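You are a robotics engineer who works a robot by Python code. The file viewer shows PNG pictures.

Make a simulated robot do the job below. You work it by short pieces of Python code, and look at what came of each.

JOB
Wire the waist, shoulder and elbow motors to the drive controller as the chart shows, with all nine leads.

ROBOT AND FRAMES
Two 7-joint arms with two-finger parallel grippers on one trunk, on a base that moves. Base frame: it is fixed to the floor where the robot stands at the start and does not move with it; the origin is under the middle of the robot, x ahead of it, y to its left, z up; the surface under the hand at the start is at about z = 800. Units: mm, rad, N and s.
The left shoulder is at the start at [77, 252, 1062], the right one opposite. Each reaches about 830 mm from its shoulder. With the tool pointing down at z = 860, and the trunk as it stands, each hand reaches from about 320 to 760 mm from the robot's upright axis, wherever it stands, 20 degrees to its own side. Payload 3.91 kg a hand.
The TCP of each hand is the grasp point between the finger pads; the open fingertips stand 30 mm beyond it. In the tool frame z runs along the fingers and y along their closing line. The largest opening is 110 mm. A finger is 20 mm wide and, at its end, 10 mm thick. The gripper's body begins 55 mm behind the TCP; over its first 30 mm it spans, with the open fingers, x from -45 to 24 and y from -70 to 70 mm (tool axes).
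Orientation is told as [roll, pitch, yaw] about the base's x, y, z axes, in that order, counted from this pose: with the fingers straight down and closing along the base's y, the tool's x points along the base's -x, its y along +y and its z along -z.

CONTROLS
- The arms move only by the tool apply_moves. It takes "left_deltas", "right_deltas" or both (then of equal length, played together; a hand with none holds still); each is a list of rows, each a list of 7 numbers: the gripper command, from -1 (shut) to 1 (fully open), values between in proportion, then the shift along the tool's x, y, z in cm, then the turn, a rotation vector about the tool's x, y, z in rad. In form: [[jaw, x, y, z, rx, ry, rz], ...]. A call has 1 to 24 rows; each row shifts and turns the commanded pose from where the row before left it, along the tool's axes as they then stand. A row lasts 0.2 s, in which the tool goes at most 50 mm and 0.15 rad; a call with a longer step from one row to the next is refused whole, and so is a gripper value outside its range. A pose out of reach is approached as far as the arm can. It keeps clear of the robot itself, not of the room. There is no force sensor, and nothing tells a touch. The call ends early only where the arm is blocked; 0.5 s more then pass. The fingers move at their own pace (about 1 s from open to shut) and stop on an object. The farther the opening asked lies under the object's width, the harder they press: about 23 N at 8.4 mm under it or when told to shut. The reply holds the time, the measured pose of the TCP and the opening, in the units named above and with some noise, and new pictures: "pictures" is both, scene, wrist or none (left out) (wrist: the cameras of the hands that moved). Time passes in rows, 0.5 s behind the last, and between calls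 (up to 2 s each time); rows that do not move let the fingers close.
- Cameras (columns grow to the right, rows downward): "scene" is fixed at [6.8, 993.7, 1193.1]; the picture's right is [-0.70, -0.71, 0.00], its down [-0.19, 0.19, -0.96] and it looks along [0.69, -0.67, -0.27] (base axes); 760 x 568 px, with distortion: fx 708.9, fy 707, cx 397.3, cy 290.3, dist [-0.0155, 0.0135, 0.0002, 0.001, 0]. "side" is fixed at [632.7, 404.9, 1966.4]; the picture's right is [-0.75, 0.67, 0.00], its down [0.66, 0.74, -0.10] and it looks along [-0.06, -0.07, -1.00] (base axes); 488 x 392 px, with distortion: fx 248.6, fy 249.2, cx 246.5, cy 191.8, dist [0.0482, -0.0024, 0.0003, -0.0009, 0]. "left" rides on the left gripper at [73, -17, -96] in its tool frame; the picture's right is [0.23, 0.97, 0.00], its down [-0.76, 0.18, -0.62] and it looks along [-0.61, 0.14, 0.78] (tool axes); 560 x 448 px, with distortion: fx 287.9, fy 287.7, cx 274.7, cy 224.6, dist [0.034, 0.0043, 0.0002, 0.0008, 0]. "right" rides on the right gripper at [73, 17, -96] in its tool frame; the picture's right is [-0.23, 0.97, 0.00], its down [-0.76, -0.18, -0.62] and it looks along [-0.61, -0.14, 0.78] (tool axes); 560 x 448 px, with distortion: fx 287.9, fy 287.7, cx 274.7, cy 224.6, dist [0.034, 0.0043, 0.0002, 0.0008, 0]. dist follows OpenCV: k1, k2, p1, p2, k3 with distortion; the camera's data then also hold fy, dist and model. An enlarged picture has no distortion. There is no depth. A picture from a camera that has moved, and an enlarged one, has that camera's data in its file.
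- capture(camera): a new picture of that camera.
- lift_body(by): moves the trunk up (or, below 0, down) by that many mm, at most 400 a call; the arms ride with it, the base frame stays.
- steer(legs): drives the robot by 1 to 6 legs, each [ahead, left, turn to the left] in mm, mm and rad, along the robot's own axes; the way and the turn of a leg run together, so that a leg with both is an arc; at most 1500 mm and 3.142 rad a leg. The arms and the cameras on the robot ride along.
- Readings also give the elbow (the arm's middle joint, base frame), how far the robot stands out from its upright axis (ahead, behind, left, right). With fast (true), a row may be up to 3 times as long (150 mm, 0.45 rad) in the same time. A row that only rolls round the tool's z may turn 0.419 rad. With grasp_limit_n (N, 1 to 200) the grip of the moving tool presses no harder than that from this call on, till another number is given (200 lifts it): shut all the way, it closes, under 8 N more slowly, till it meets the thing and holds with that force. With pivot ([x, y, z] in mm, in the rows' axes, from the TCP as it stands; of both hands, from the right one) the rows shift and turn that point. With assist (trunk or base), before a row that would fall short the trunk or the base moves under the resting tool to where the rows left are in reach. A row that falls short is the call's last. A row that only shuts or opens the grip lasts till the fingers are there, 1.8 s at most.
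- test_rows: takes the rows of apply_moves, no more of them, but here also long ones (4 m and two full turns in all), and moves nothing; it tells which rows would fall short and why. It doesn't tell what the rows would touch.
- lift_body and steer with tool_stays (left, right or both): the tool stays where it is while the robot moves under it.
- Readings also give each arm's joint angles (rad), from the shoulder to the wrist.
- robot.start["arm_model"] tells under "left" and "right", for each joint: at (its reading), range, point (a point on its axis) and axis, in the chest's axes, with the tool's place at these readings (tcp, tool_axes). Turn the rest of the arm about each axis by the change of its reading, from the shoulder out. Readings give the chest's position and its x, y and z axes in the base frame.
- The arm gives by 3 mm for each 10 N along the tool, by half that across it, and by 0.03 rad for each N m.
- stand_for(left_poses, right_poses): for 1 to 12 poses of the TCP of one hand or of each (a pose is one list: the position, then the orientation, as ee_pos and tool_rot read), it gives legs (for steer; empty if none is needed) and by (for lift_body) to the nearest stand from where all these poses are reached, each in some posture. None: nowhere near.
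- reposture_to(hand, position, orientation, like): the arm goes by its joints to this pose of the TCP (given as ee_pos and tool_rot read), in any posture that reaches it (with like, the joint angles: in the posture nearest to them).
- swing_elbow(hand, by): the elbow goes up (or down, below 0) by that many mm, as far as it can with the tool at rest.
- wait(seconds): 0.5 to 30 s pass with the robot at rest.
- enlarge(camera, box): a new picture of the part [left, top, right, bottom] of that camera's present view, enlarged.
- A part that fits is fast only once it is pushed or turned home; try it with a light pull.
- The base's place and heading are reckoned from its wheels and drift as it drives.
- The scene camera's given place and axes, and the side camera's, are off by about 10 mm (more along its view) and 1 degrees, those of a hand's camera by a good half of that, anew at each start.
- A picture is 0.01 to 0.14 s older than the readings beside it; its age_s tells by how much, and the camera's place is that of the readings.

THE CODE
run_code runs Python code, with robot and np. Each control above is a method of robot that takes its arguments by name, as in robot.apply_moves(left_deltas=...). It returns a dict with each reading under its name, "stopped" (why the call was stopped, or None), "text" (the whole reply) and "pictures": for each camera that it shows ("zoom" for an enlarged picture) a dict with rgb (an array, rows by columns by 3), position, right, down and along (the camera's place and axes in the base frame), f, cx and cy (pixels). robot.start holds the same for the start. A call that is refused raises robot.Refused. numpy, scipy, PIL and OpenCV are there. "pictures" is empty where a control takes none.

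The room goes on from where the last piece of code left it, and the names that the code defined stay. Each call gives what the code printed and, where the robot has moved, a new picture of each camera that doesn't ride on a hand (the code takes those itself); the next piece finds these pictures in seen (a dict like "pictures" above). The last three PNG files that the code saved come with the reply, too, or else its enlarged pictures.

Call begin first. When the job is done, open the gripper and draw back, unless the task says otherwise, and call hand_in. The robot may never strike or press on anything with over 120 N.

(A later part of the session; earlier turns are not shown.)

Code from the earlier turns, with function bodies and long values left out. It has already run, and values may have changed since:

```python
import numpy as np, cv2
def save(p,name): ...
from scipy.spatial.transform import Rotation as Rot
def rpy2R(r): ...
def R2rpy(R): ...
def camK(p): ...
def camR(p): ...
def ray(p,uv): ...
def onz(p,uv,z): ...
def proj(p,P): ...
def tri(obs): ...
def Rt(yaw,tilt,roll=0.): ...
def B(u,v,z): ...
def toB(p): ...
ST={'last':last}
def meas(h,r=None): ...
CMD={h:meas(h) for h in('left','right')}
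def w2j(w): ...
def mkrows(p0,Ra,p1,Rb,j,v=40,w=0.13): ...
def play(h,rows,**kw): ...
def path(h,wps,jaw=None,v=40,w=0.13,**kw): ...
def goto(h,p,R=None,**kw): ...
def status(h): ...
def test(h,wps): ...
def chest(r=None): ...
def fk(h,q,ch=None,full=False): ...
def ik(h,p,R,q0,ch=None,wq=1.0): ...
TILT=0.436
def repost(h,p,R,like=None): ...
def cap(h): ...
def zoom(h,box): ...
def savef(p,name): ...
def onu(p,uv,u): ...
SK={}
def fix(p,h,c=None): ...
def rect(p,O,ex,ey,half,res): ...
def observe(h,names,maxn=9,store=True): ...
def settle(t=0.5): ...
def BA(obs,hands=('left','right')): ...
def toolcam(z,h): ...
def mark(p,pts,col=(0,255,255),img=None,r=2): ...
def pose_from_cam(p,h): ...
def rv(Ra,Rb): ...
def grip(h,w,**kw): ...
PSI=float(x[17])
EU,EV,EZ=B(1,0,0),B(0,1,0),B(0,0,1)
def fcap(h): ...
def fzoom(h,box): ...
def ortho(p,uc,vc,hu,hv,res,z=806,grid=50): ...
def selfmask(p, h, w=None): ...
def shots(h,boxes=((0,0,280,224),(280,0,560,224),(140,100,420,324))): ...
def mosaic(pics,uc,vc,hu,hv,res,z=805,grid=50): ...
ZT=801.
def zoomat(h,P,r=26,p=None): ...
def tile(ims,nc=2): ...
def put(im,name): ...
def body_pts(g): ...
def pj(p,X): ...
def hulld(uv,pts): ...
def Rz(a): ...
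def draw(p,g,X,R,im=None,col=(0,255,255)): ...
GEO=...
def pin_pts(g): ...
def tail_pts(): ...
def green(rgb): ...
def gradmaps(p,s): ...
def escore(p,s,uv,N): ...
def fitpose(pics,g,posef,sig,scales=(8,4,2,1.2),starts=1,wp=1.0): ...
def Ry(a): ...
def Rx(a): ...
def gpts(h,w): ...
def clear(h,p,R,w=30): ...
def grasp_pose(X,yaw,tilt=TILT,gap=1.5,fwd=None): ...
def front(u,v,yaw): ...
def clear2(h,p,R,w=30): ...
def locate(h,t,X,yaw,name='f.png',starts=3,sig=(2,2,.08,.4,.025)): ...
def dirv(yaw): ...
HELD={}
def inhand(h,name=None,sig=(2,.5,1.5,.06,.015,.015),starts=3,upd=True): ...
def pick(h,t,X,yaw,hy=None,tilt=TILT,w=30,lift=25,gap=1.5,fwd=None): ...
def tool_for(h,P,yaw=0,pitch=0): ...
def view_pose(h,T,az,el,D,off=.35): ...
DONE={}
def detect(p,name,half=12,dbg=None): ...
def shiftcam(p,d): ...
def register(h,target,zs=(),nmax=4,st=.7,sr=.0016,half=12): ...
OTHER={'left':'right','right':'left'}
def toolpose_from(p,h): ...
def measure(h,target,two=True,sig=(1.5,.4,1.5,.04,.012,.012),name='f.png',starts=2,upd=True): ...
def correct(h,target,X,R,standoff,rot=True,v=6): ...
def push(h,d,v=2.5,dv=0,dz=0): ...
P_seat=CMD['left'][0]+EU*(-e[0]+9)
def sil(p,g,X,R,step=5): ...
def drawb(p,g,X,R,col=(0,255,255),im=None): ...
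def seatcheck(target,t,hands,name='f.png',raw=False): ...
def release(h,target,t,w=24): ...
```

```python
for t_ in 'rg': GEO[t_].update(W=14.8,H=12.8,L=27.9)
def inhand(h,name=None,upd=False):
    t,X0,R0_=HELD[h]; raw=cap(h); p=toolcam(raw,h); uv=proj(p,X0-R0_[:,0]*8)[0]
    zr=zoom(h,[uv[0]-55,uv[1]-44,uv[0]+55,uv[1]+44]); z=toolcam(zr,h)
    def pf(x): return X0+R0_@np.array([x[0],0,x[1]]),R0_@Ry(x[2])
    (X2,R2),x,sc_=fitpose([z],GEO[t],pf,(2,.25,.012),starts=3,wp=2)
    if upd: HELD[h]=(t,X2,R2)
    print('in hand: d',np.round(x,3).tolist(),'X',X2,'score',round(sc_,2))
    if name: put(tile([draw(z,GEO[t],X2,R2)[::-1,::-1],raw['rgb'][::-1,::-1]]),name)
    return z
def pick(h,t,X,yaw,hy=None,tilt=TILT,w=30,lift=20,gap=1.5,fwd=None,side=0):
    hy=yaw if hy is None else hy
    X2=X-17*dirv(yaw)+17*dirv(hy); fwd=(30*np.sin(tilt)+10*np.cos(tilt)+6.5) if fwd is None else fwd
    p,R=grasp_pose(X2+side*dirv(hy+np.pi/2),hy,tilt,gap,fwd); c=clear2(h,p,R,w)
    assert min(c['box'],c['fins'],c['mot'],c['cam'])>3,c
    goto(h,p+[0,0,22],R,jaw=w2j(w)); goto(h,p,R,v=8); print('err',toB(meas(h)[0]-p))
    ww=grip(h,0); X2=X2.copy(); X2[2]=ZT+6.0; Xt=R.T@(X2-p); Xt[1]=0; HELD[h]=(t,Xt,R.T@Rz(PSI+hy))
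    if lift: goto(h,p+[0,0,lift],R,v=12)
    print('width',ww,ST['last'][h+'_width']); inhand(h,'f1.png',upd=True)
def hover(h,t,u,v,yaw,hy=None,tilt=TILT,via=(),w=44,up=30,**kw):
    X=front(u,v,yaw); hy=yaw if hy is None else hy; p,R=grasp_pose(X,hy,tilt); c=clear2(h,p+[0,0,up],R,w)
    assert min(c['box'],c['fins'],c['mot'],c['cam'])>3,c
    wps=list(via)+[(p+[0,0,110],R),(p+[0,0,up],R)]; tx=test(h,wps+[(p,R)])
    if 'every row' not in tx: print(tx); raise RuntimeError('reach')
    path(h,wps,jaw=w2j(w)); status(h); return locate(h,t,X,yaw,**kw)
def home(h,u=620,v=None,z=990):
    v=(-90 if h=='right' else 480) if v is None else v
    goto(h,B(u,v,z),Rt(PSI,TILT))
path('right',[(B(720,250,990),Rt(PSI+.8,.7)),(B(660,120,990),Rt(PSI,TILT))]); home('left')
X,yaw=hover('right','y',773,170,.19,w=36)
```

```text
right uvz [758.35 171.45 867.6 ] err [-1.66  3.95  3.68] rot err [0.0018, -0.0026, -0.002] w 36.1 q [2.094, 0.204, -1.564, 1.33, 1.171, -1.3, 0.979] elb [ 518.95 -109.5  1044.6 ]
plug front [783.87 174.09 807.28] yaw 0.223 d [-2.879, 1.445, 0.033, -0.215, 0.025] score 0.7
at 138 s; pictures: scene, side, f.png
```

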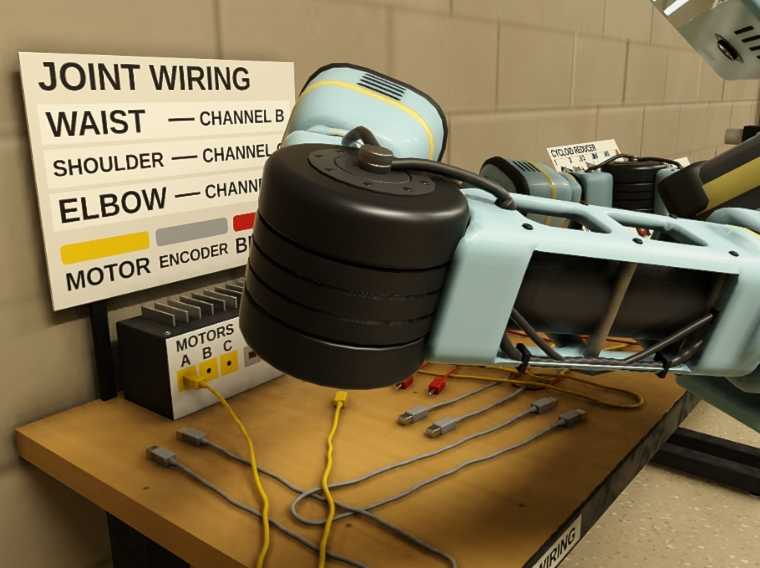

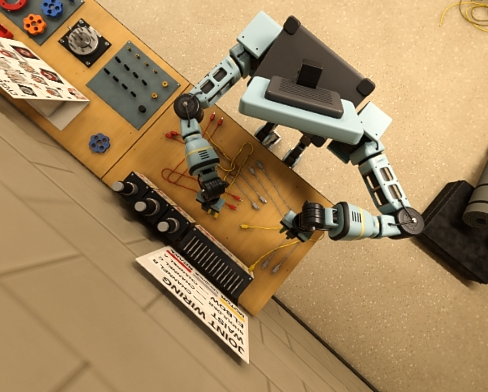

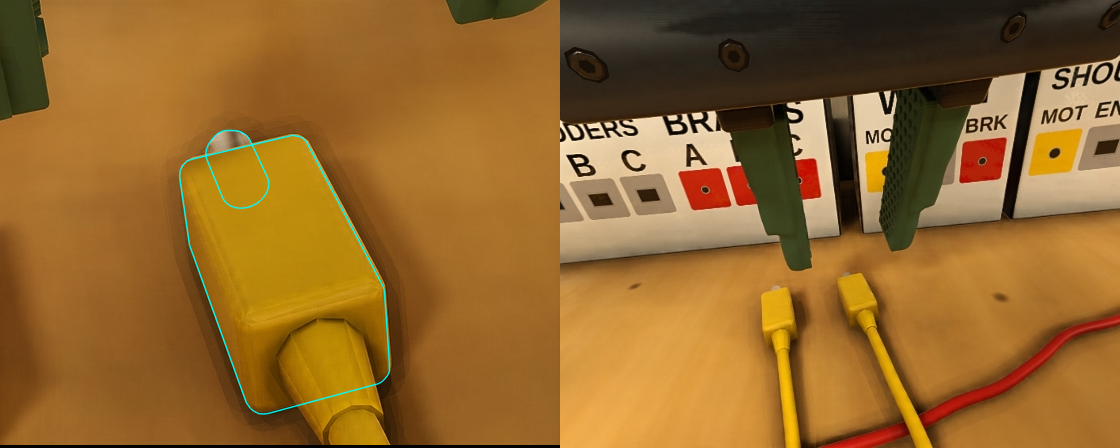

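```python
def sync(h):
    settle(); mp,mR=meas(h); cp,cR=pose_from_cam(cap(h),h); old=CMD[h][0]
    CMD[h]=((mp+cp)/2,Rot.from_matrix(np.array([mR,cR])).mean().as_matrix()); return toB(CMD[h][0]-old)
def measure(h,target,two=True,sig=(1.5,.12,1.2,.03),name='f.png',starts=3,upd=True,fit=True):
    settle(); t,Xt,Rp=HELD[h]; p=fcap(h); tp,tR=toolpose_from(p,h); Xw=tp+tR@Xt
    z=zoomat(h,Xw-(tR@Rp)[:,0]*3+EZ*2,30,p); d,n=register(h,target,[z]); z=shiftcam(z,d); tp,tR=toolpose_from(z,h); pics=[z]
    if two:
        o=OTHER[h]; z2=zoomat(o,Xw-EU*3,40); d2,n2=register(o,target,[z2]); pics.append(shiftcam(z2,d2))
    def pf(x): return tp+tR@(Xt*[1,0,1]+Rp@x[:3]),tR@Rp@Ry(x[3])
    if fit:
        (X,R),x,sc_=fitpose(pics,GEO[t],pf,sig,starts=starts,wp=2)
        if upd: HELD[h]=(t,tR.T@(X-tp),tR.T@R)
    else: x=np.zeros(4);X,R=pf(x);sc_=0
    tip=X+R[:,0]*GEO[t]['l']; e=toB(tip-SK[target]); ang=Rot.from_matrix(Rz(PSI).T@R).as_rotvec()
    print('tip-socket',e,'rpy',np.round(ang,3).tolist(),'d',np.round(x,3).tolist(),'score',round(sc_,2),'Xt',HELD[h][1],'nreg',n)
    if name: put(tile([mark(q,[SK[target]],(255,0,255),draw(q,GEO[t],X,R))[::-1,::-1] for q in pics]),name)
    return X,R,e,ang
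def viewer(o,target,az=None,el=.45,D=330,via=()):
    az=(1.2 if o=='right' else -1.2) if az is None else az
    pv,Rv=view_pose(o,SK[target]-12*EU,az,el,D); c=clear2(o,pv,Rv,0); assert min(c.values())>15,c
    wps=list(via)+[(pv+B(-50,0,25),Rv),(pv,Rv)]; tx=test(o,wps)
    if 'every row' not in tx: print(tx); raise RuntimeError('reach')
    path(o,wps,jaw=-1)
def carry(h,target,via=(),v=20,standoff=14):
    t=HELD[h][0]; p,R=tool_for(h,SK[target]-(standoff+GEO[t]['l'])*EU); wps=list(via)+[(p+B(-20,0,8),R),(p,R)]
    tx=test(h,wps+[(p+EU*(standoff+GEO[t]['l']+7),R)])
    if 'every row' not in tx: print(tx); raise RuntimeError('reach')
    path(h,wps,v=v,w=.1); d=sync(h)
    if np.abs(d).max()>2: print('resync',d); goto(h,p,R,v=6)
print(sync('right'))
pick('right','y',X,yaw)
carry('right','Wm'); viewer('left','Wm')
X,R,e,ang=measure('right','Wm')
```

```text
[-1.29  3.18  4.43]
err [ 0.49 -0.92 -2.92]
width 14.3 14.3
in hand: d [3.651, 0.349, 0.0] X [-17.68  -0.    37.55] score 0.29
resync [ 0.25 -2.85 -2.99]
 reg right ['Cb', 'Wb', 'Bb', 'Sm'] dt [-0.39 -0.97  0.18] dr [ 0.18  0.01 -0.57] res 0.02
 reg left ['Wm', 'We', 'Cb', 'Wb'] dt [0.45 0.38 0.07] dr [-0.11 -0.4   0.91] res 0.11
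tip-socket [-17.91  -0.15   1.53] rpy [0.003, 0.02, 0.002] d [-4.173, -0.029, 2.239, 0.018] score 0.38 Xt [-14.85  -0.03  33.76] nreg 4
at 147 s; pictures: scene, side, f1.png, f.png
```

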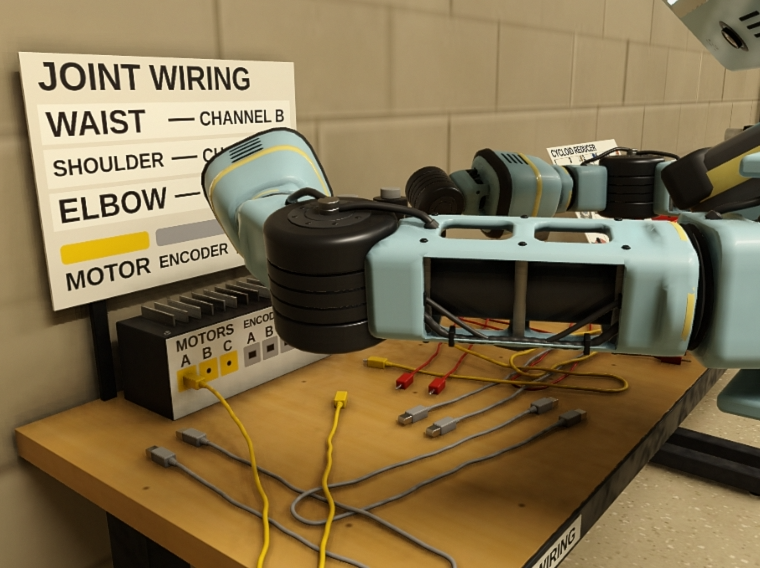

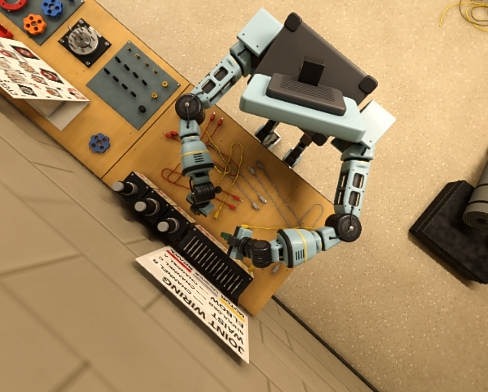

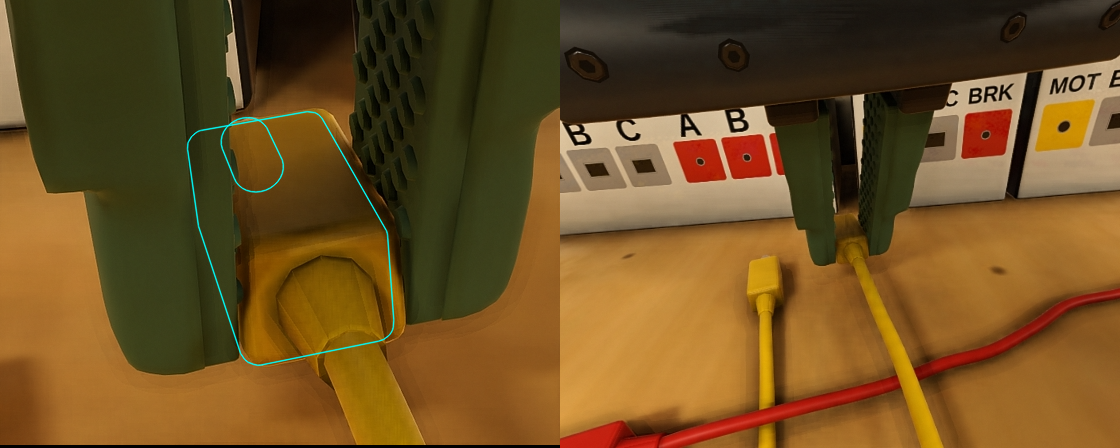

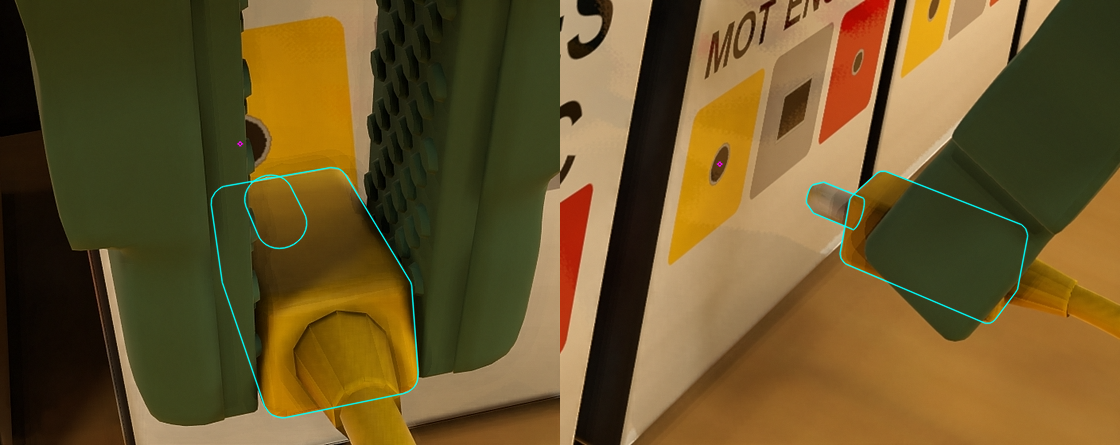

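```python
def where(h):
    settle(); mp,mR=meas(h); cp,cR=pose_from_cam(cap(h),h); return (mp+cp)/2
def pick(h,t,X,yaw,hy=None,tilt=TILT,w=30,lift=20,gap=1.5,fwd=None,side=0):
    hy=yaw if hy is None else hy
    X2=X-17*dirv(yaw)+17*dirv(hy); fwd=(30*np.sin(tilt)+10*np.cos(tilt)+6.5) if fwd is None else fwd
    p,R=grasp_pose(X2+side*dirv(hy+np.pi/2),hy,tilt,gap,fwd); c=clear2(h,p,R,w)
    assert min(c['box'],c['fins'],c['mot'],c['cam'])>3,c
    goto(h,p+[0,0,24],R,jaw=w2j(w)); goto(h,p+[0,0,14],R,v=5); e1=where(h)-CMD[h][0]
    goto(h,p-np.clip(e1,-3,3)*.8,R,v=5); pa=where(h); print('err',toB(e1),toB(pa-p))
    if pa[2]-p[2]>1.8: goto(h,CMD[h][0]-[0,0,pa[2]-p[2]],R); pa=where(h); print('err',toB(pa-p))
    ww=grip(h,0); X2=X2.copy(); X2[2]=ZT+6.2; Xt=R.T@(X2-pa); Xt[1]=0; HELD[h]=(t,Xt,R.T@Rz(PSI+hy))
    if lift: goto(h,CMD[h][0]+[0,0,lift],R,v=12)
    print('width',ww,ST['last'][h+'_width'],'Xt',Xt)
    raw=cap(h); z=toolcam(raw,h); uv=proj(z,Xt-HELD[h][2][:,0]*8)[0]; z=toolcam(zoom(h,[uv[0]-55,uv[1]-44,uv[0]+55,uv[1]+44]),h)
    put(tile([draw(z,GEO[t],Xt,HELD[h][2])[::-1,::-1],raw['rgb'][::-1,::-1]]),'f1.png')
def carry(h,target,via=(),v=20,standoff=14):
    t=HELD[h][0]; p,R=tool_for(h,SK[target]-(standoff+GEO[t]['l'])*EU); wps=list(via)+[(p+B(-20,0,8),R),(p,R)]
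    tx=test(h,wps+[(p+EU*(standoff+GEO[t]['l']+7),R)])
    if 'every row' not in tx: print(tx); raise RuntimeError('reach')
    path(h,wps,v=v,w=.1)
def push(h,d,v=2.5,dv=0,dz=0): goto(h,CMD[h][0]+B(d,dv,dz),None,v=v)
def align(h,target,X,R,two=True):
    correct(h,target,X,R,5.)
    for i in range(4):
        X,R,e,ang=measure(h,target,two=two,sig=(.5,.1,.5,.01),starts=1,fit=two)
        if np.abs(e[1:]).max()<.65: return e
        p=CMD[h][0]-B(e[0]+5,e[1]*.85,e[2]*.85); path(h,[(p-EU*7,None),(p,None)],v=4)
    if np.abs(e[1:]).max()<.9: return e
    raise RuntimeError('not aligned')
def depth(h,target):
    X,R,e,ang=measure(h,target,two=False,fit=False,name=None); return e
def insert(h,target,e,over=5.5):
    t=HELD[h][0]; l=GEO[t]['l']; P0=CMD[h][0]+EU*(-e[0]+l)
    push(h,-e[0]+5,dv=-e[1]*.5,dz=-e[2]*.5); e2=depth(h,target)
    if e2[0]<2.2:
        push(h,-9); raise RuntimeError('pin did not enter')
    push(h,l-5+over,v=2); e3=depth(h,target); x=seatcheck(target,t,[h,OTHER[h]],name='f2.png')
    return P0,e3,x
def finish(h,target,P0,over=5.5,w=24):
    t=HELD[h][0]; u=lambda: (CMD[h][0]-P0)@EU
    ea=depth(h,target); push(h,-1.2-u(),v=2); eb=depth(h,target); print('pull test: moved',round(eb[0]-ea[0],2))
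    push(h,over-.5-u(),v=2); push(h,.8-u(),v=2.5); release(h,target,t,w)
    return seatcheck(target,t,[h,OTHER[h]],name='f3.png')
e=align('right','Wm',X,R); P0,e3,x=insert('right','Wm',e)
```

```text
reg right ['Cb', 'Wb', 'Bb', 'Sm'] dt [ 0.53 -1.05  0.02] dr [-0.33 -0.24  0.43] res 0.04
 reg left ['Wm', 'We', 'Cb', 'Wb'] dt [0.42 0.53 0.06] dr [-0.69 -0.44  1.05] res 0.1
tip-socket [-5.09  0.67  0.13] rpy [-0.001, 0.001, 0.002] d [0.053, -0.022, -0.053, 0.003] score 0.42 Xt [-14.87  -0.02  33.83] nreg 4
 reg right ['Cb', 'Wb', 'Bb', 'Sm'] dt [ 0.22 -1.02 -0.48] dr [-0.34  0.24 -0.9 ] res 0.01
 reg left ['Wm', 'We', 'Cb', 'Wb'] dt [0.37 0.58 0.17] dr [-0.56 -0.45  1.09] res 0.07
tip-socket [-5.71 -0.82  0.22] rpy [-0.001, -0.005, 0.003] d [0.271, 0.066, -0.133, -0.005] score 0.4 Xt [-15.05   0.07  34.07] nreg 4
 reg right ['Cb', 'Wb', 'Bb', 'Sm'] dt [-0.08  0.06  0.28] dr [ 2.1   0.06 -0.51] res 0.03
 reg left ['Wm', 'We', 'Cb', 'Wb'] dt [0.4  0.59 0.12] dr [-0.6  -0.45  1.04] res 0.09
tip-socket [-6.14  0.04  0.27] rpy [-0.001, -0.004, 0.003] d [-0.36, -0.043, 0.152, 0.004] score 0.42 Xt [-14.8   -0.04  33.77] nreg 4
 reg right ['Cb', 'Wb', 'Bb', 'Sm'] dt [-1.31 -0.47  0.22] dr [0.13 0.26 0.  ] res 0.03
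tip-socket [3.7  0.16 0.48] rpy [-0.001, 0.008, 0.001] d [0.0, 0.0, 0.0, 0.0] score 0 Xt [-14.8   -0.04  33.77] nreg 4
 reg right ['Cb', 'Wb', 'Bb', 'Sm'] dt [-0.51 -0.65 -0.01] dr [0.08 0.2  0.09] res 0.03
tip-socket [9.15 0.17 0.33] rpy [-0.003, 0.016, 0.001] d [0.0, 0.0, 0.0, 0.0] score 0 Xt [-14.8   -0.04  33.77] nreg 4
 reg right ['Cb', 'Wb', 'Bb', 'Sm'] dt [-0.49 -0.63  0.01] dr [0.12 0.19 0.16] res 0.03
 reg left ['Cb', 'Bb', 'Ab', 'Ce'] dt [ 0.76 -0.59  0.41] dr [ 0.13 -0.78 -0.06] res 0.03
Wm front face - socket [0.776, -0.314, -0.148, 0.023, -0.016, -0.017] score 0.35
at 156 s; pictures: scene, side, f.png, f2.png
```

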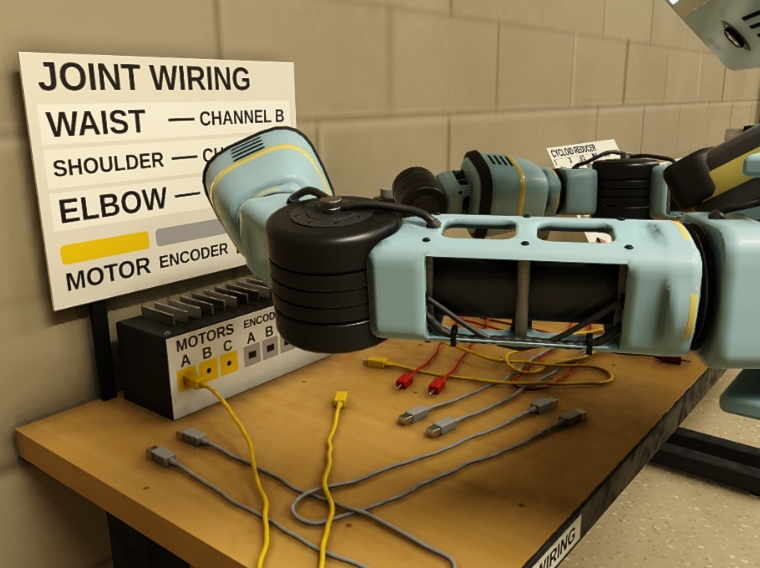

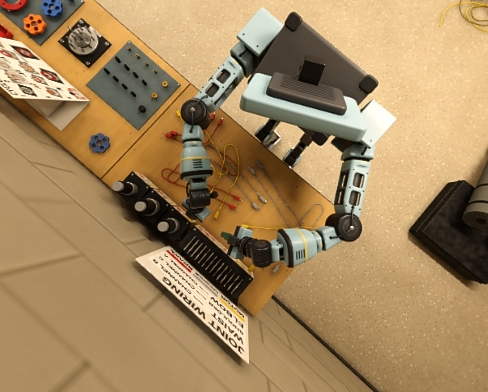

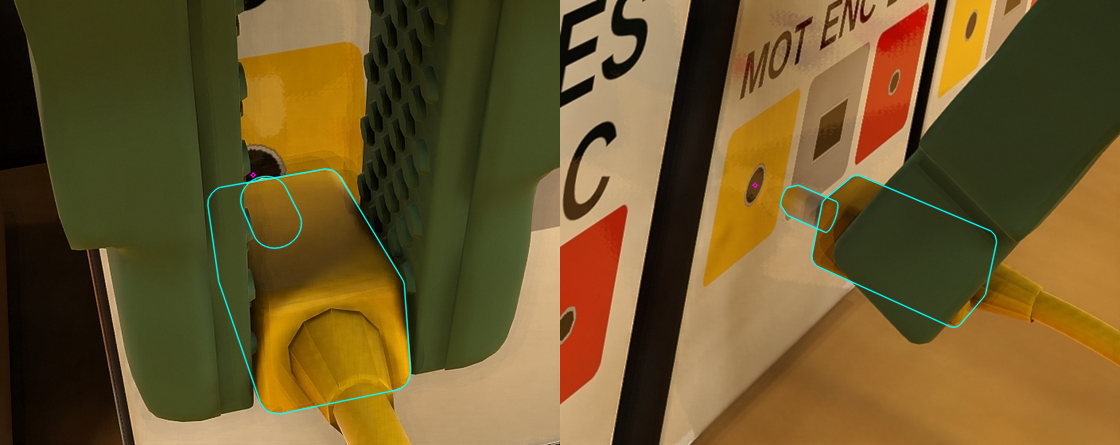

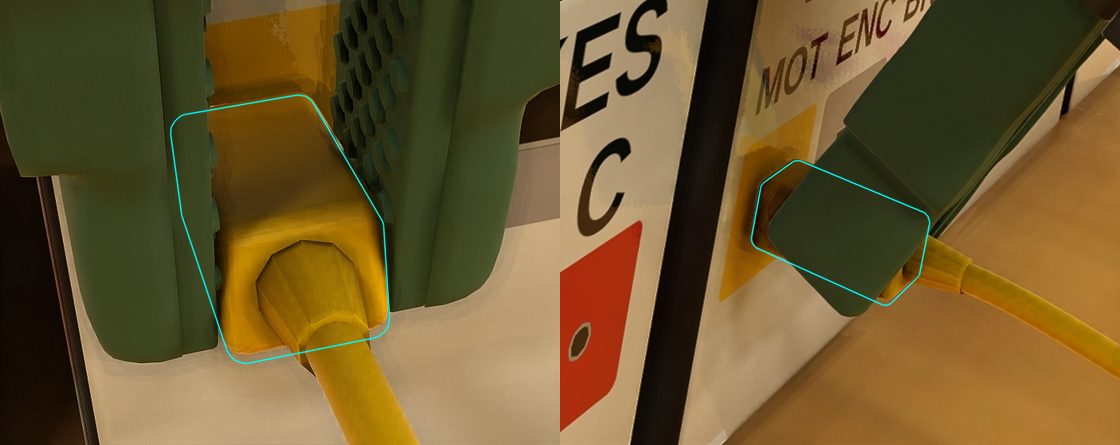

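```python
import io,contextlib
_reg=register
def register(*a,**k):
    with contextlib.redirect_stdout(io.StringIO()) as s_: out=_reg(*a,**k)
    if out[1]<2 or np.abs(out[0][:3]).max()>2.2: print(s_.getvalue().rstrip())
    return out
x=finish('right','Wm',P0)
def survey(poses,name='m.png',box=(610,180,250,480),res=.8):
    pics=[]
    for h,u,v in poses:
        goto(h,B(u,v,1020),Rt(PSI,0),jaw=1); settle(); pics+=shots(h)
    put(mosaic(pics,*box,res),name); return pics
path('left',[(CMD['left'][0]+B(-70,30,40),None)])
goto('right',B(700,50,1000),Rt(PSI,.3))
PICS=survey([('right',620,50),('right',490,-40),('left',640,330),('left',490,330),('left',530,500)])
```

```text
tip-socket [9.16 0.16 0.32] rpy [-0.004, 0.017, 0.001] d [0.0, 0.0, 0.0, 0.0] score 0 Xt [-14.8   -0.04  33.77] nreg 4
tip-socket [9.17 0.14 0.39] rpy [0.001, -0.001, 0.003] d [0.0, 0.0, 0.0, 0.0] score 0 Xt [-14.8   -0.04  33.77] nreg 4
pull test: moved 0.01
 reg left ['We', 'Cb', 'Wb', 'Bb'] dt [ 0.22  2.51 -0.68] dr [ 0.43  0.36 -0.35] res 0.04
Wm front face - socket [-0.044, -0.011, -0.038, 0.029, -0.003, 0.022] score 0.74
at 175 s; pictures: scene, side, f3.png, m.png
```

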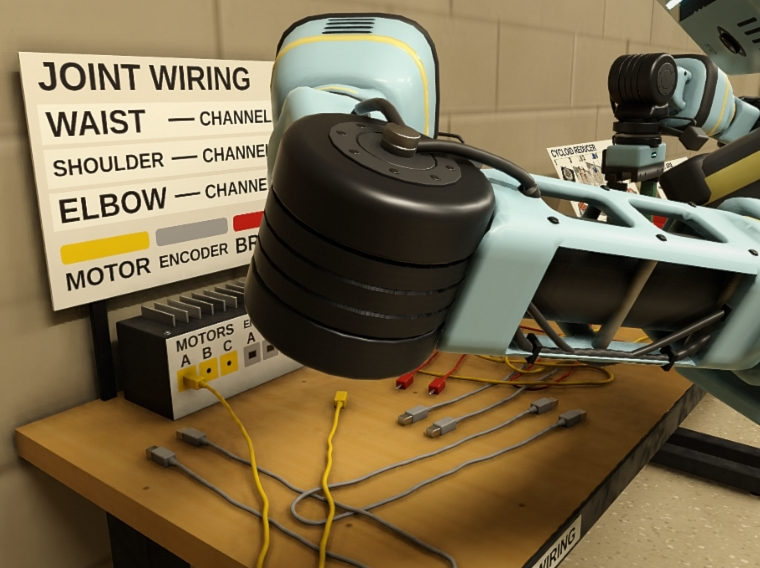

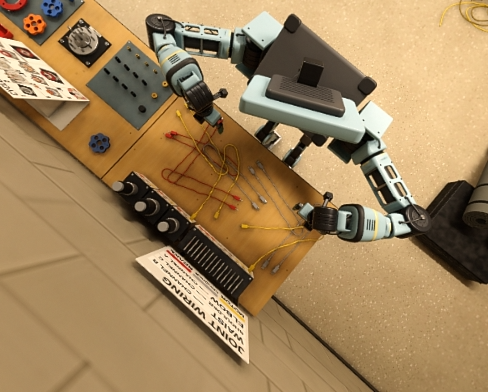

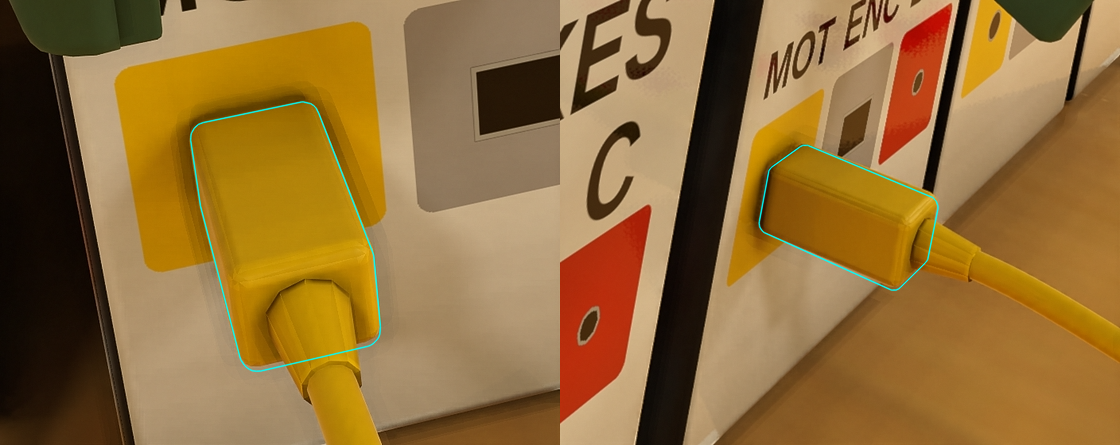

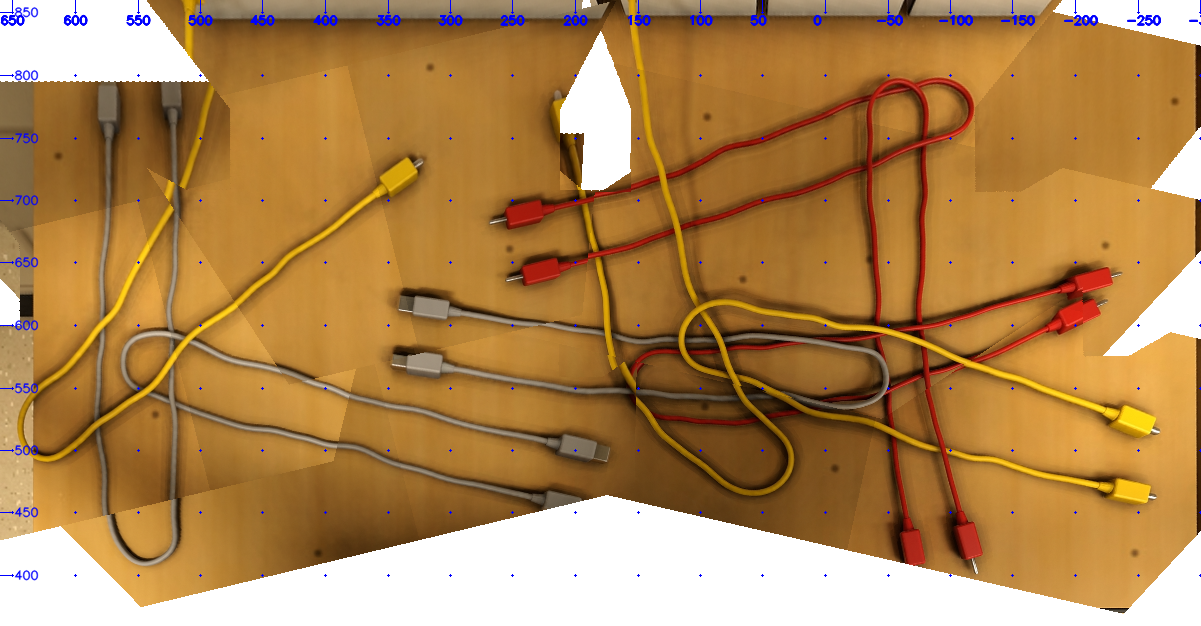

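```python
home('right')
X,yaw=hover('left','y',766,210,.22,w=36,via=[(B(680,330,980),Rt(PSI,TILT))])
pick('left','y',X,yaw)
```

```text
left uvz [752.08 206.69 863.1 ] err [-1.01 -0.42 -0.82] rot err [-0.0019, -0.0028, -0.0017] w 36.1 q [2.227, 0.154, -1.782, 1.319, 1.267, -1.332, 1.463] elb [ 523.99  455.85 1086.3 ]
plug front [777.79 213.75 806.94] yaw 0.267 d [-1.868, 0.699, 0.047, -0.563, -0.008] score 0.74
err [ 0.77 -2.54  1.28] [-0.3  -1.3   0.26]
width 14.0 14.0 Xt [-14.77   0.    36.64]
at 185 s; pictures: scene, side, f.png, f1.png
```

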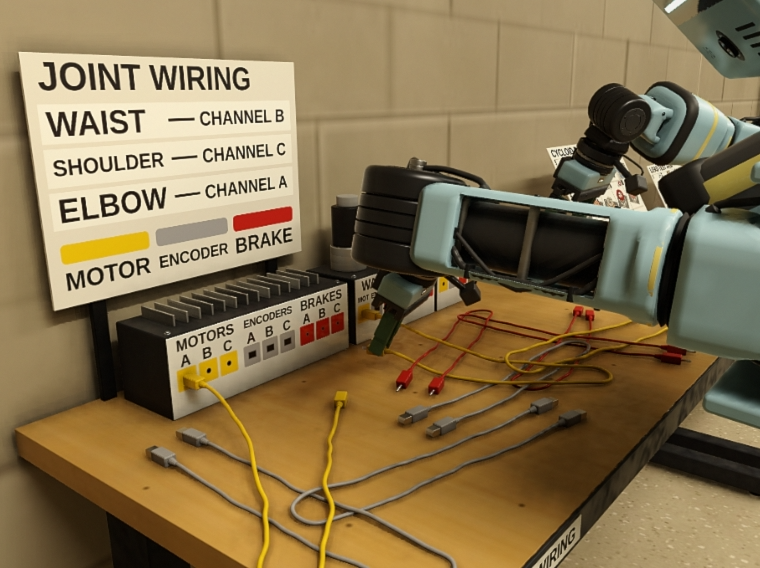

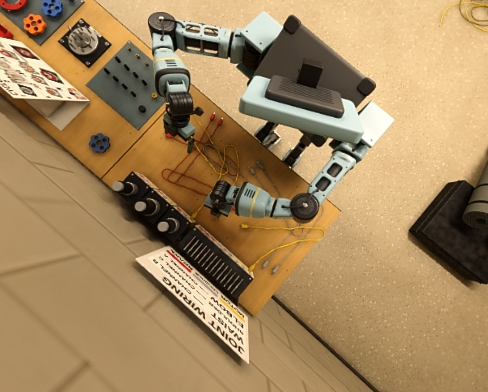

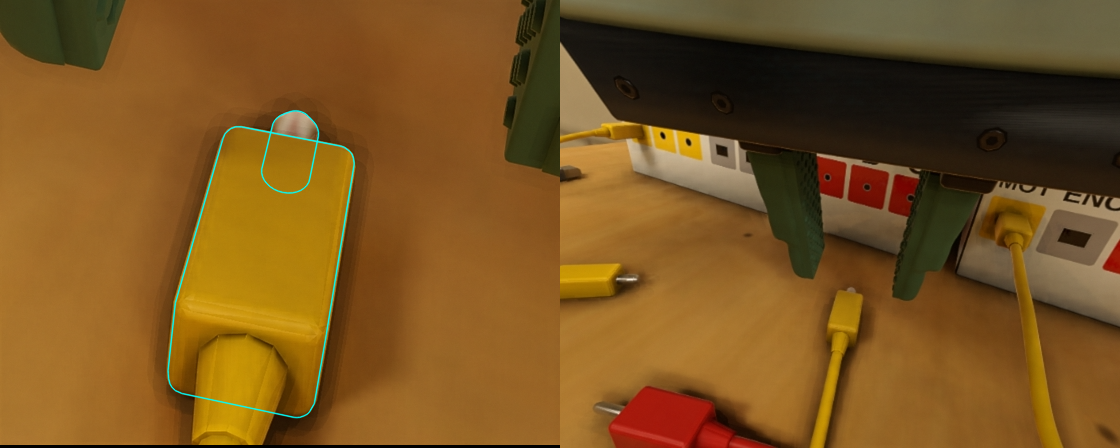

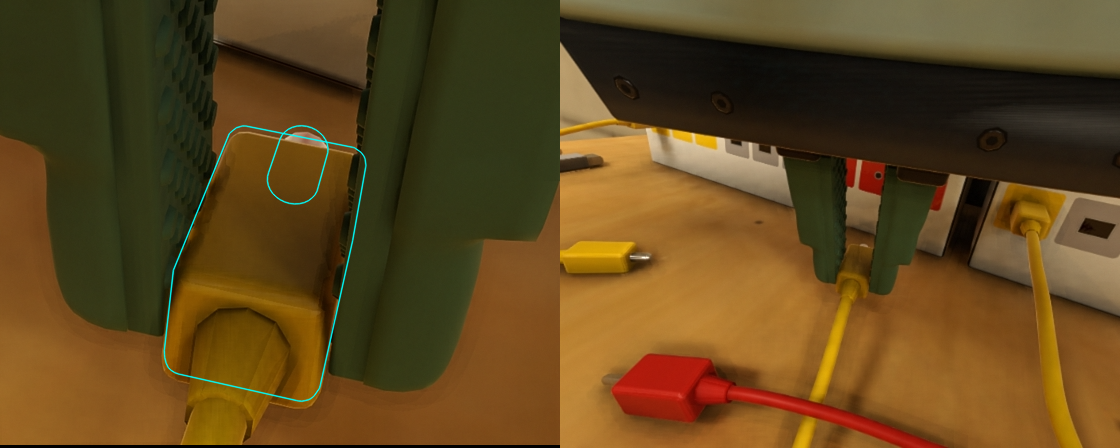

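```python
def via(h,u,v,z,yaw=0): return tool_for(h,B(u,v,z),yaw)
path('left',[via('left',790,270,835,.5),via('left',790,350,845,.6)],v=12,w=.08)
put(cap('left')['rgb'][::-1,::-1],'l.png')
carry('left','Bm',via=[via('left',795,430,858,.3)],v=12)
viewer('right','Bm',via=[(B(680,150,990),Rt(PSI+.6,.6))])
X,R,e,ang=measure('left','Bm')
```

```text
tip-socket [-13.55  -1.69   1.37] rpy [0.002, -0.009, 0.003] d [0.064, 0.016, -0.756, -0.007] score 0.45 Xt [-14.51   0.02  37.35] nreg 3
at 196 s; pictures: scene, side, l.png, f.png
```

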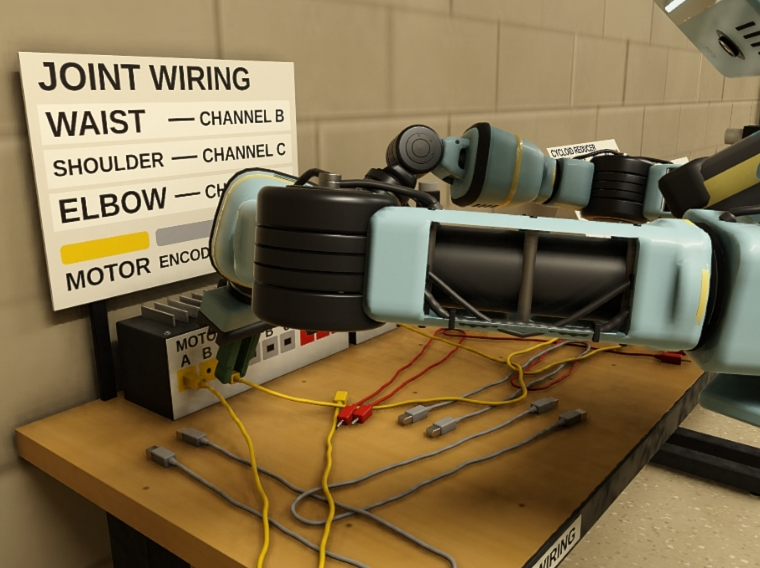

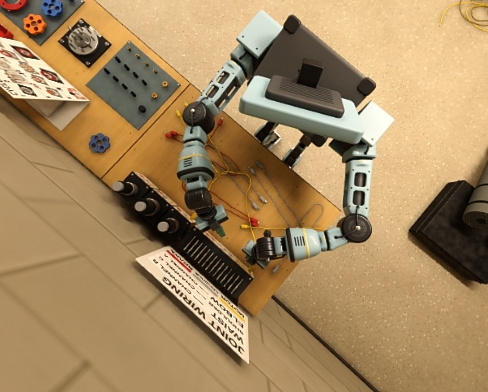

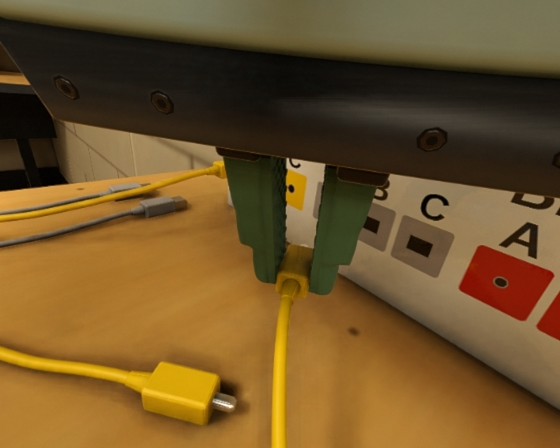

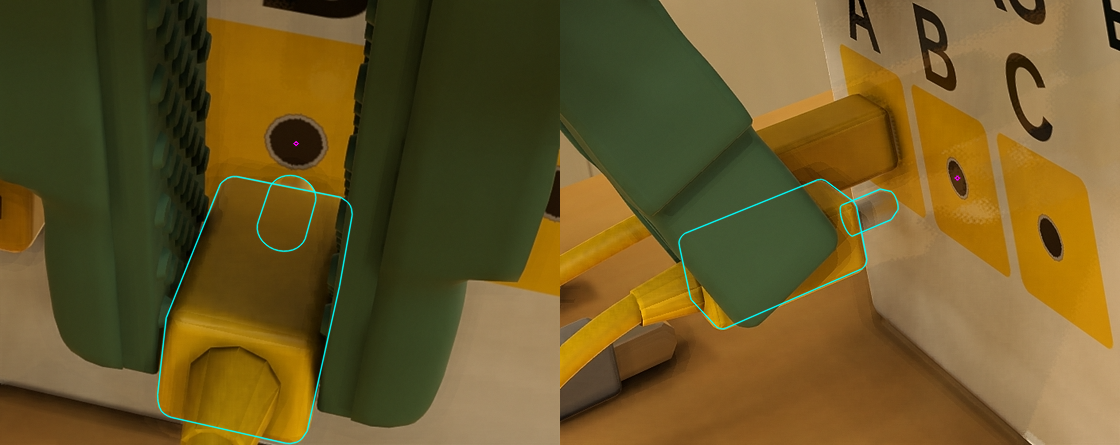

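```python
def plug_in(h,target,X,R,w=23,over=5.5):
    e=align(h,target,X,R); P0,e3,x=insert(h,target,e,over); l=GEO[HELD[h][0]]['l']; ST['P0']=P0
    if x[0]<-.5 and e3[0]<l-.6 or abs(x[0])>1.3: raise RuntimeError('check seat')
    return finish(h,target,P0,over,w)
x=plug_in('left','Bm',X,R)
path('right',[(B(720,230,990),Rt(PSI+.8,.7)),(B(640,80,1010),Rt(PSI,.2))])
PICS=survey([('right',620,50),('right',490,-40),('left',660,380),('left',520,330)])
```

```text
tip-socket [-4.83 -0.44 -0.75] rpy [-0.006, -0.001, -0.005] d [-0.035, -0.027, 0.173, 0.0] score 0.47 Xt [-14.55  -0.03  37.18] nreg 4
tip-socket [-5.99  0.29 -0.41] rpy [-0.005, -0.004, -0.004] d [0.089, -0.029, -0.139, -0.002] score 0.48 Xt [-14.57  -0.03  37.34] nreg 4
tip-socket [ 2.79  0.11 -0.03] rpy [-0.006, 0.002, -0.005] d [0.0, 0.0, 0.0, 0.0] score 0 Xt [-14.57  -0.03  37.34] nreg 3
tip-socket [ 9.48  0.08 -0.12] rpy [0.001, 0.011, -0.003] d [0.0, 0.0, 0.0, 0.0] score 0 Xt [-14.57  -0.03  37.34] nreg 3
Bm front face - socket [0.657, -0.099, -0.128, -0.006, -0.008, -0.018] score 0.43
tip-socket [ 9.51  0.07 -0.14] rpy [0.001, 0.011, -0.003] d [0.0, 0.0, 0.0, 0.0] score 0 Xt [-14.57  -0.03  37.34] nreg 3
tip-socket [ 9.65  0.01 -0.14] rpy [0.001, -0.004, -0.004] d [0.0, 0.0, 0.0, 0.0] score 0 Xt [-14.57  -0.03  37.34] nreg 3
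pull test: moved 0.13
Bm front face - socket [0.013, -0.23, -0.094, 0.019, -0.007, 0.003] score 0.72
at 219 s; pictures: scene, side, f2.png, f3.png, m.png
```

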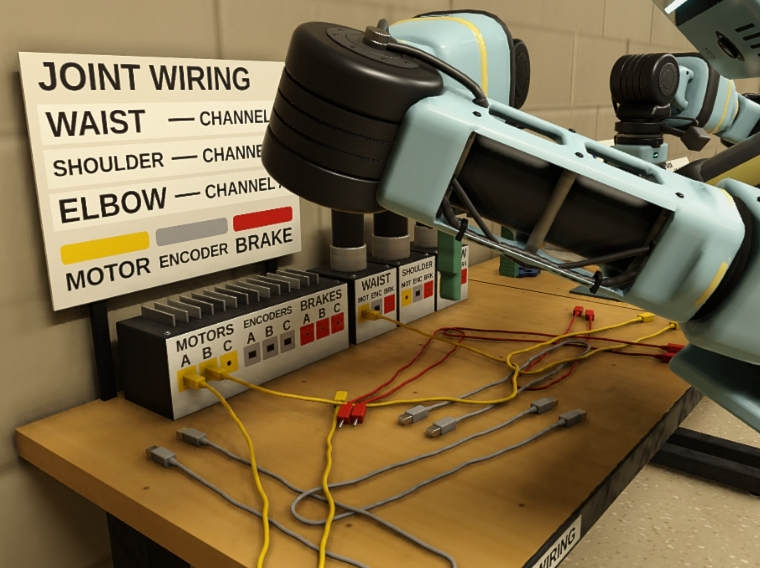

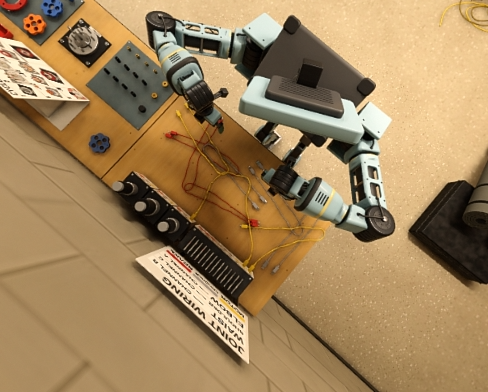

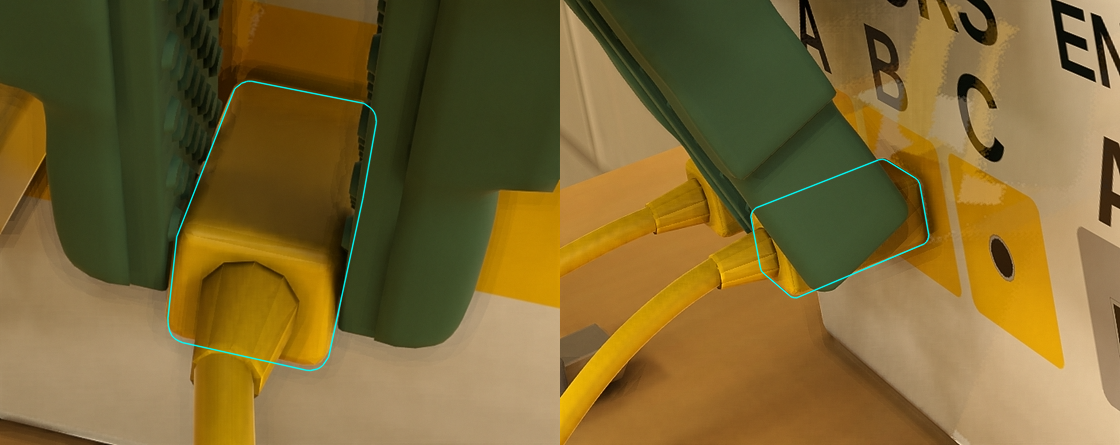

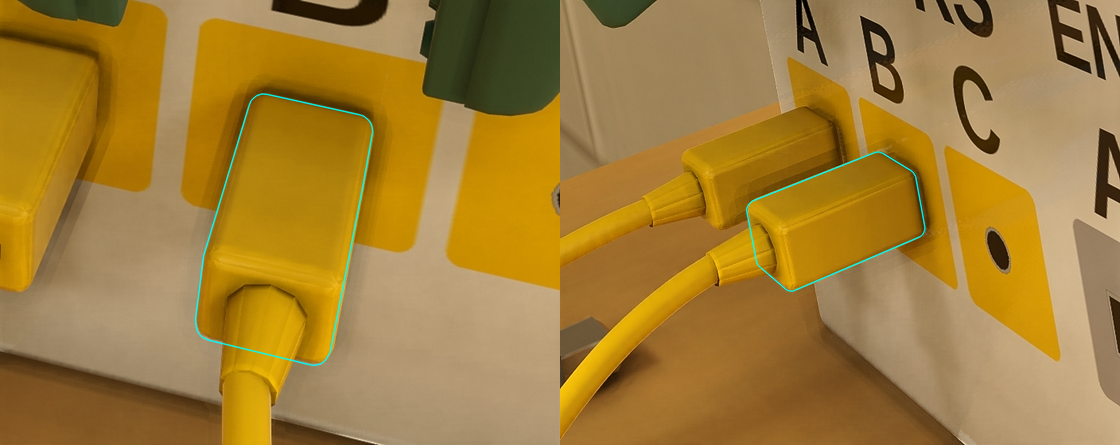

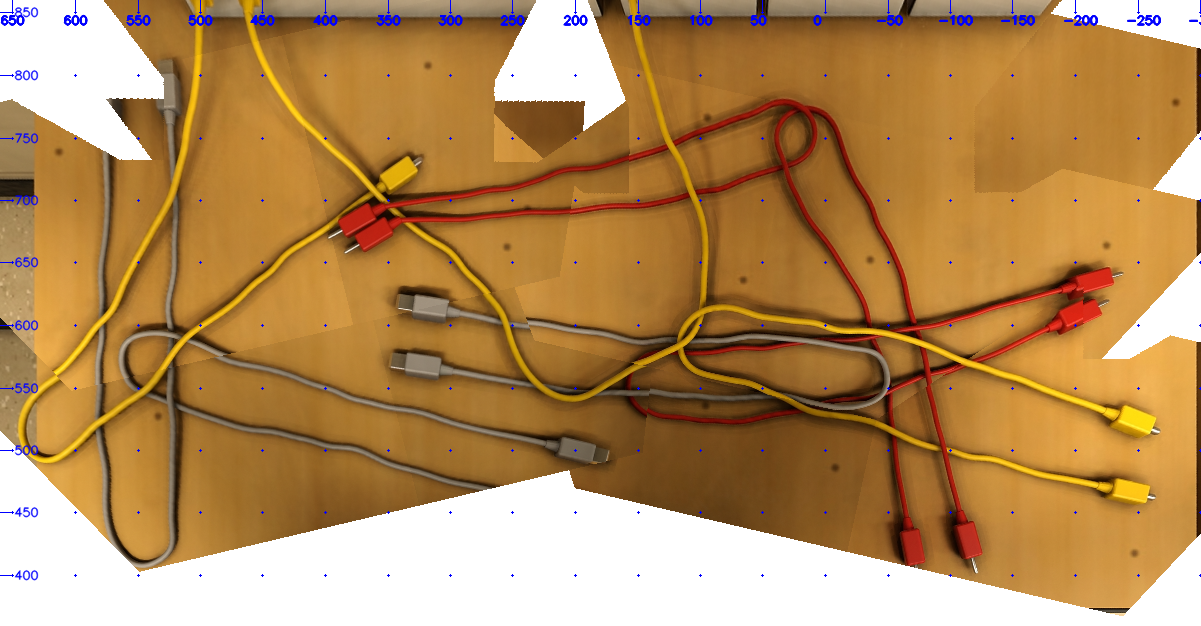

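```python
def look(h,u,v,hw=90,name='m.png',z=900,res=None,zp=808,yaw=0):
    d=dirv(yaw); goto(h,B(u,v,z)+d*25,Rt(PSI+yaw,0),jaw=1); settle(); p=fcap(h); q=zoomat(h,B(u,v,zp),hw*1.15,p); q['mask']=selfmask(q,h)
    put(mosaic([q],u,v,hw*.8,hw,res or hw/400,z=zp,grid=20),name); return q
q=look('left',690,340,90,z=920)
```

```text
at 221 s; pictures: scene, side, m.png
```

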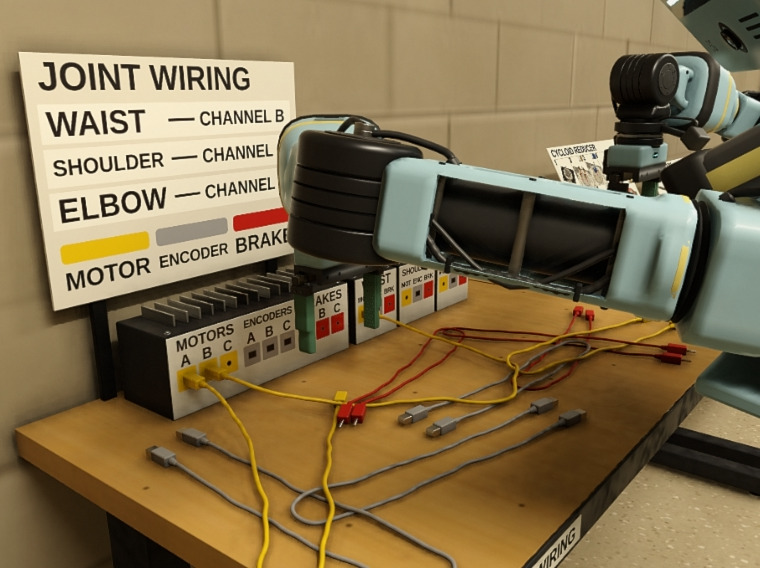

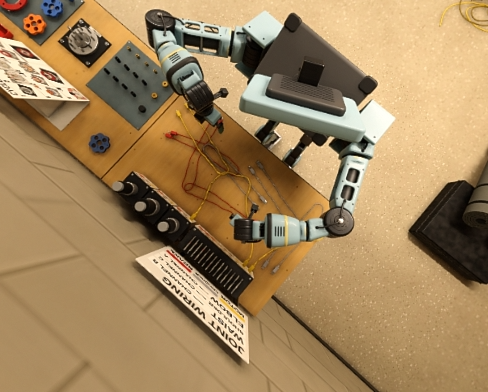

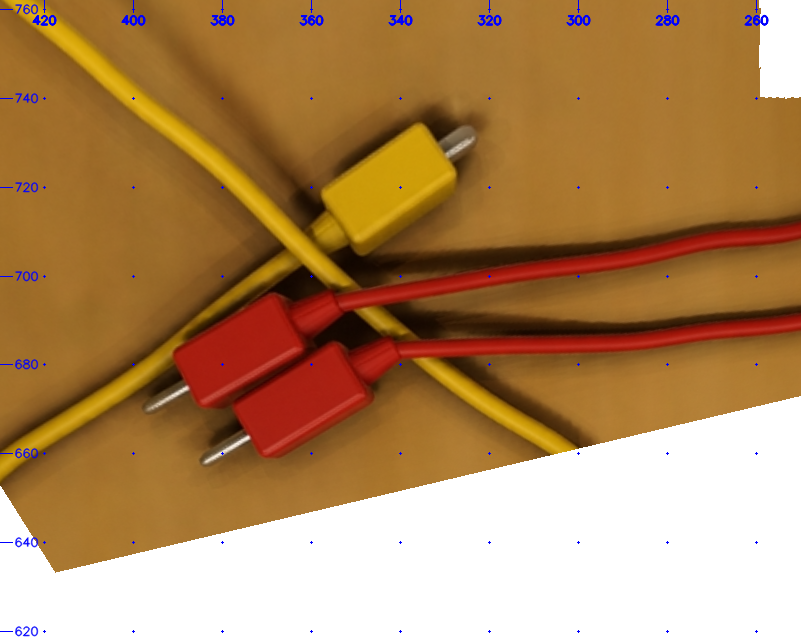

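```python
h='left'; Rg=Rt(PSI+1.62,0); pg=B(685.5,295,ZT+31.5)
print(test(h,[(pg+[0,0,60],Rg),(pg,Rg),(B(655,165,870),Rt(PSI+1.3,0)),(B(655,165,834),None)]))
path(h,[(pg+[0,0,80],Rg),(pg+[0,0,25],Rg)],jaw=w2j(10)); e1=where(h)-CMD[h][0]; print(toB(e1))
goto(h,pg-np.clip(e1,-3,3)*.8,Rg,v=6); print(toB(where(h)-pg))
a=cap(h)['rgb'][::-1,::-1]
print(grip(h,0)); goto(h,CMD[h][0]+[0,0,40],v=10); status(h)
put(tile([a,cap(h)['rgb'][::-1,::-1]]),'f.png')
```

```text
every row is in reach
[-1.   -0.83 -1.2 ]
[-0.23 -0.39  1.51]
3.2
left uvz [685.45 296.66 873.7 ] err [-0.85  0.99  0.24] rot err [-0.0023, 0.0016, -0.0044] w 3.2 q [2.267, 0.419, -1.798, 1.47, 1.721, -1.417, 2.653] elb [ 505.23  542.31 1105.  ]
at 229 s; pictures: scene, side, f.png
```

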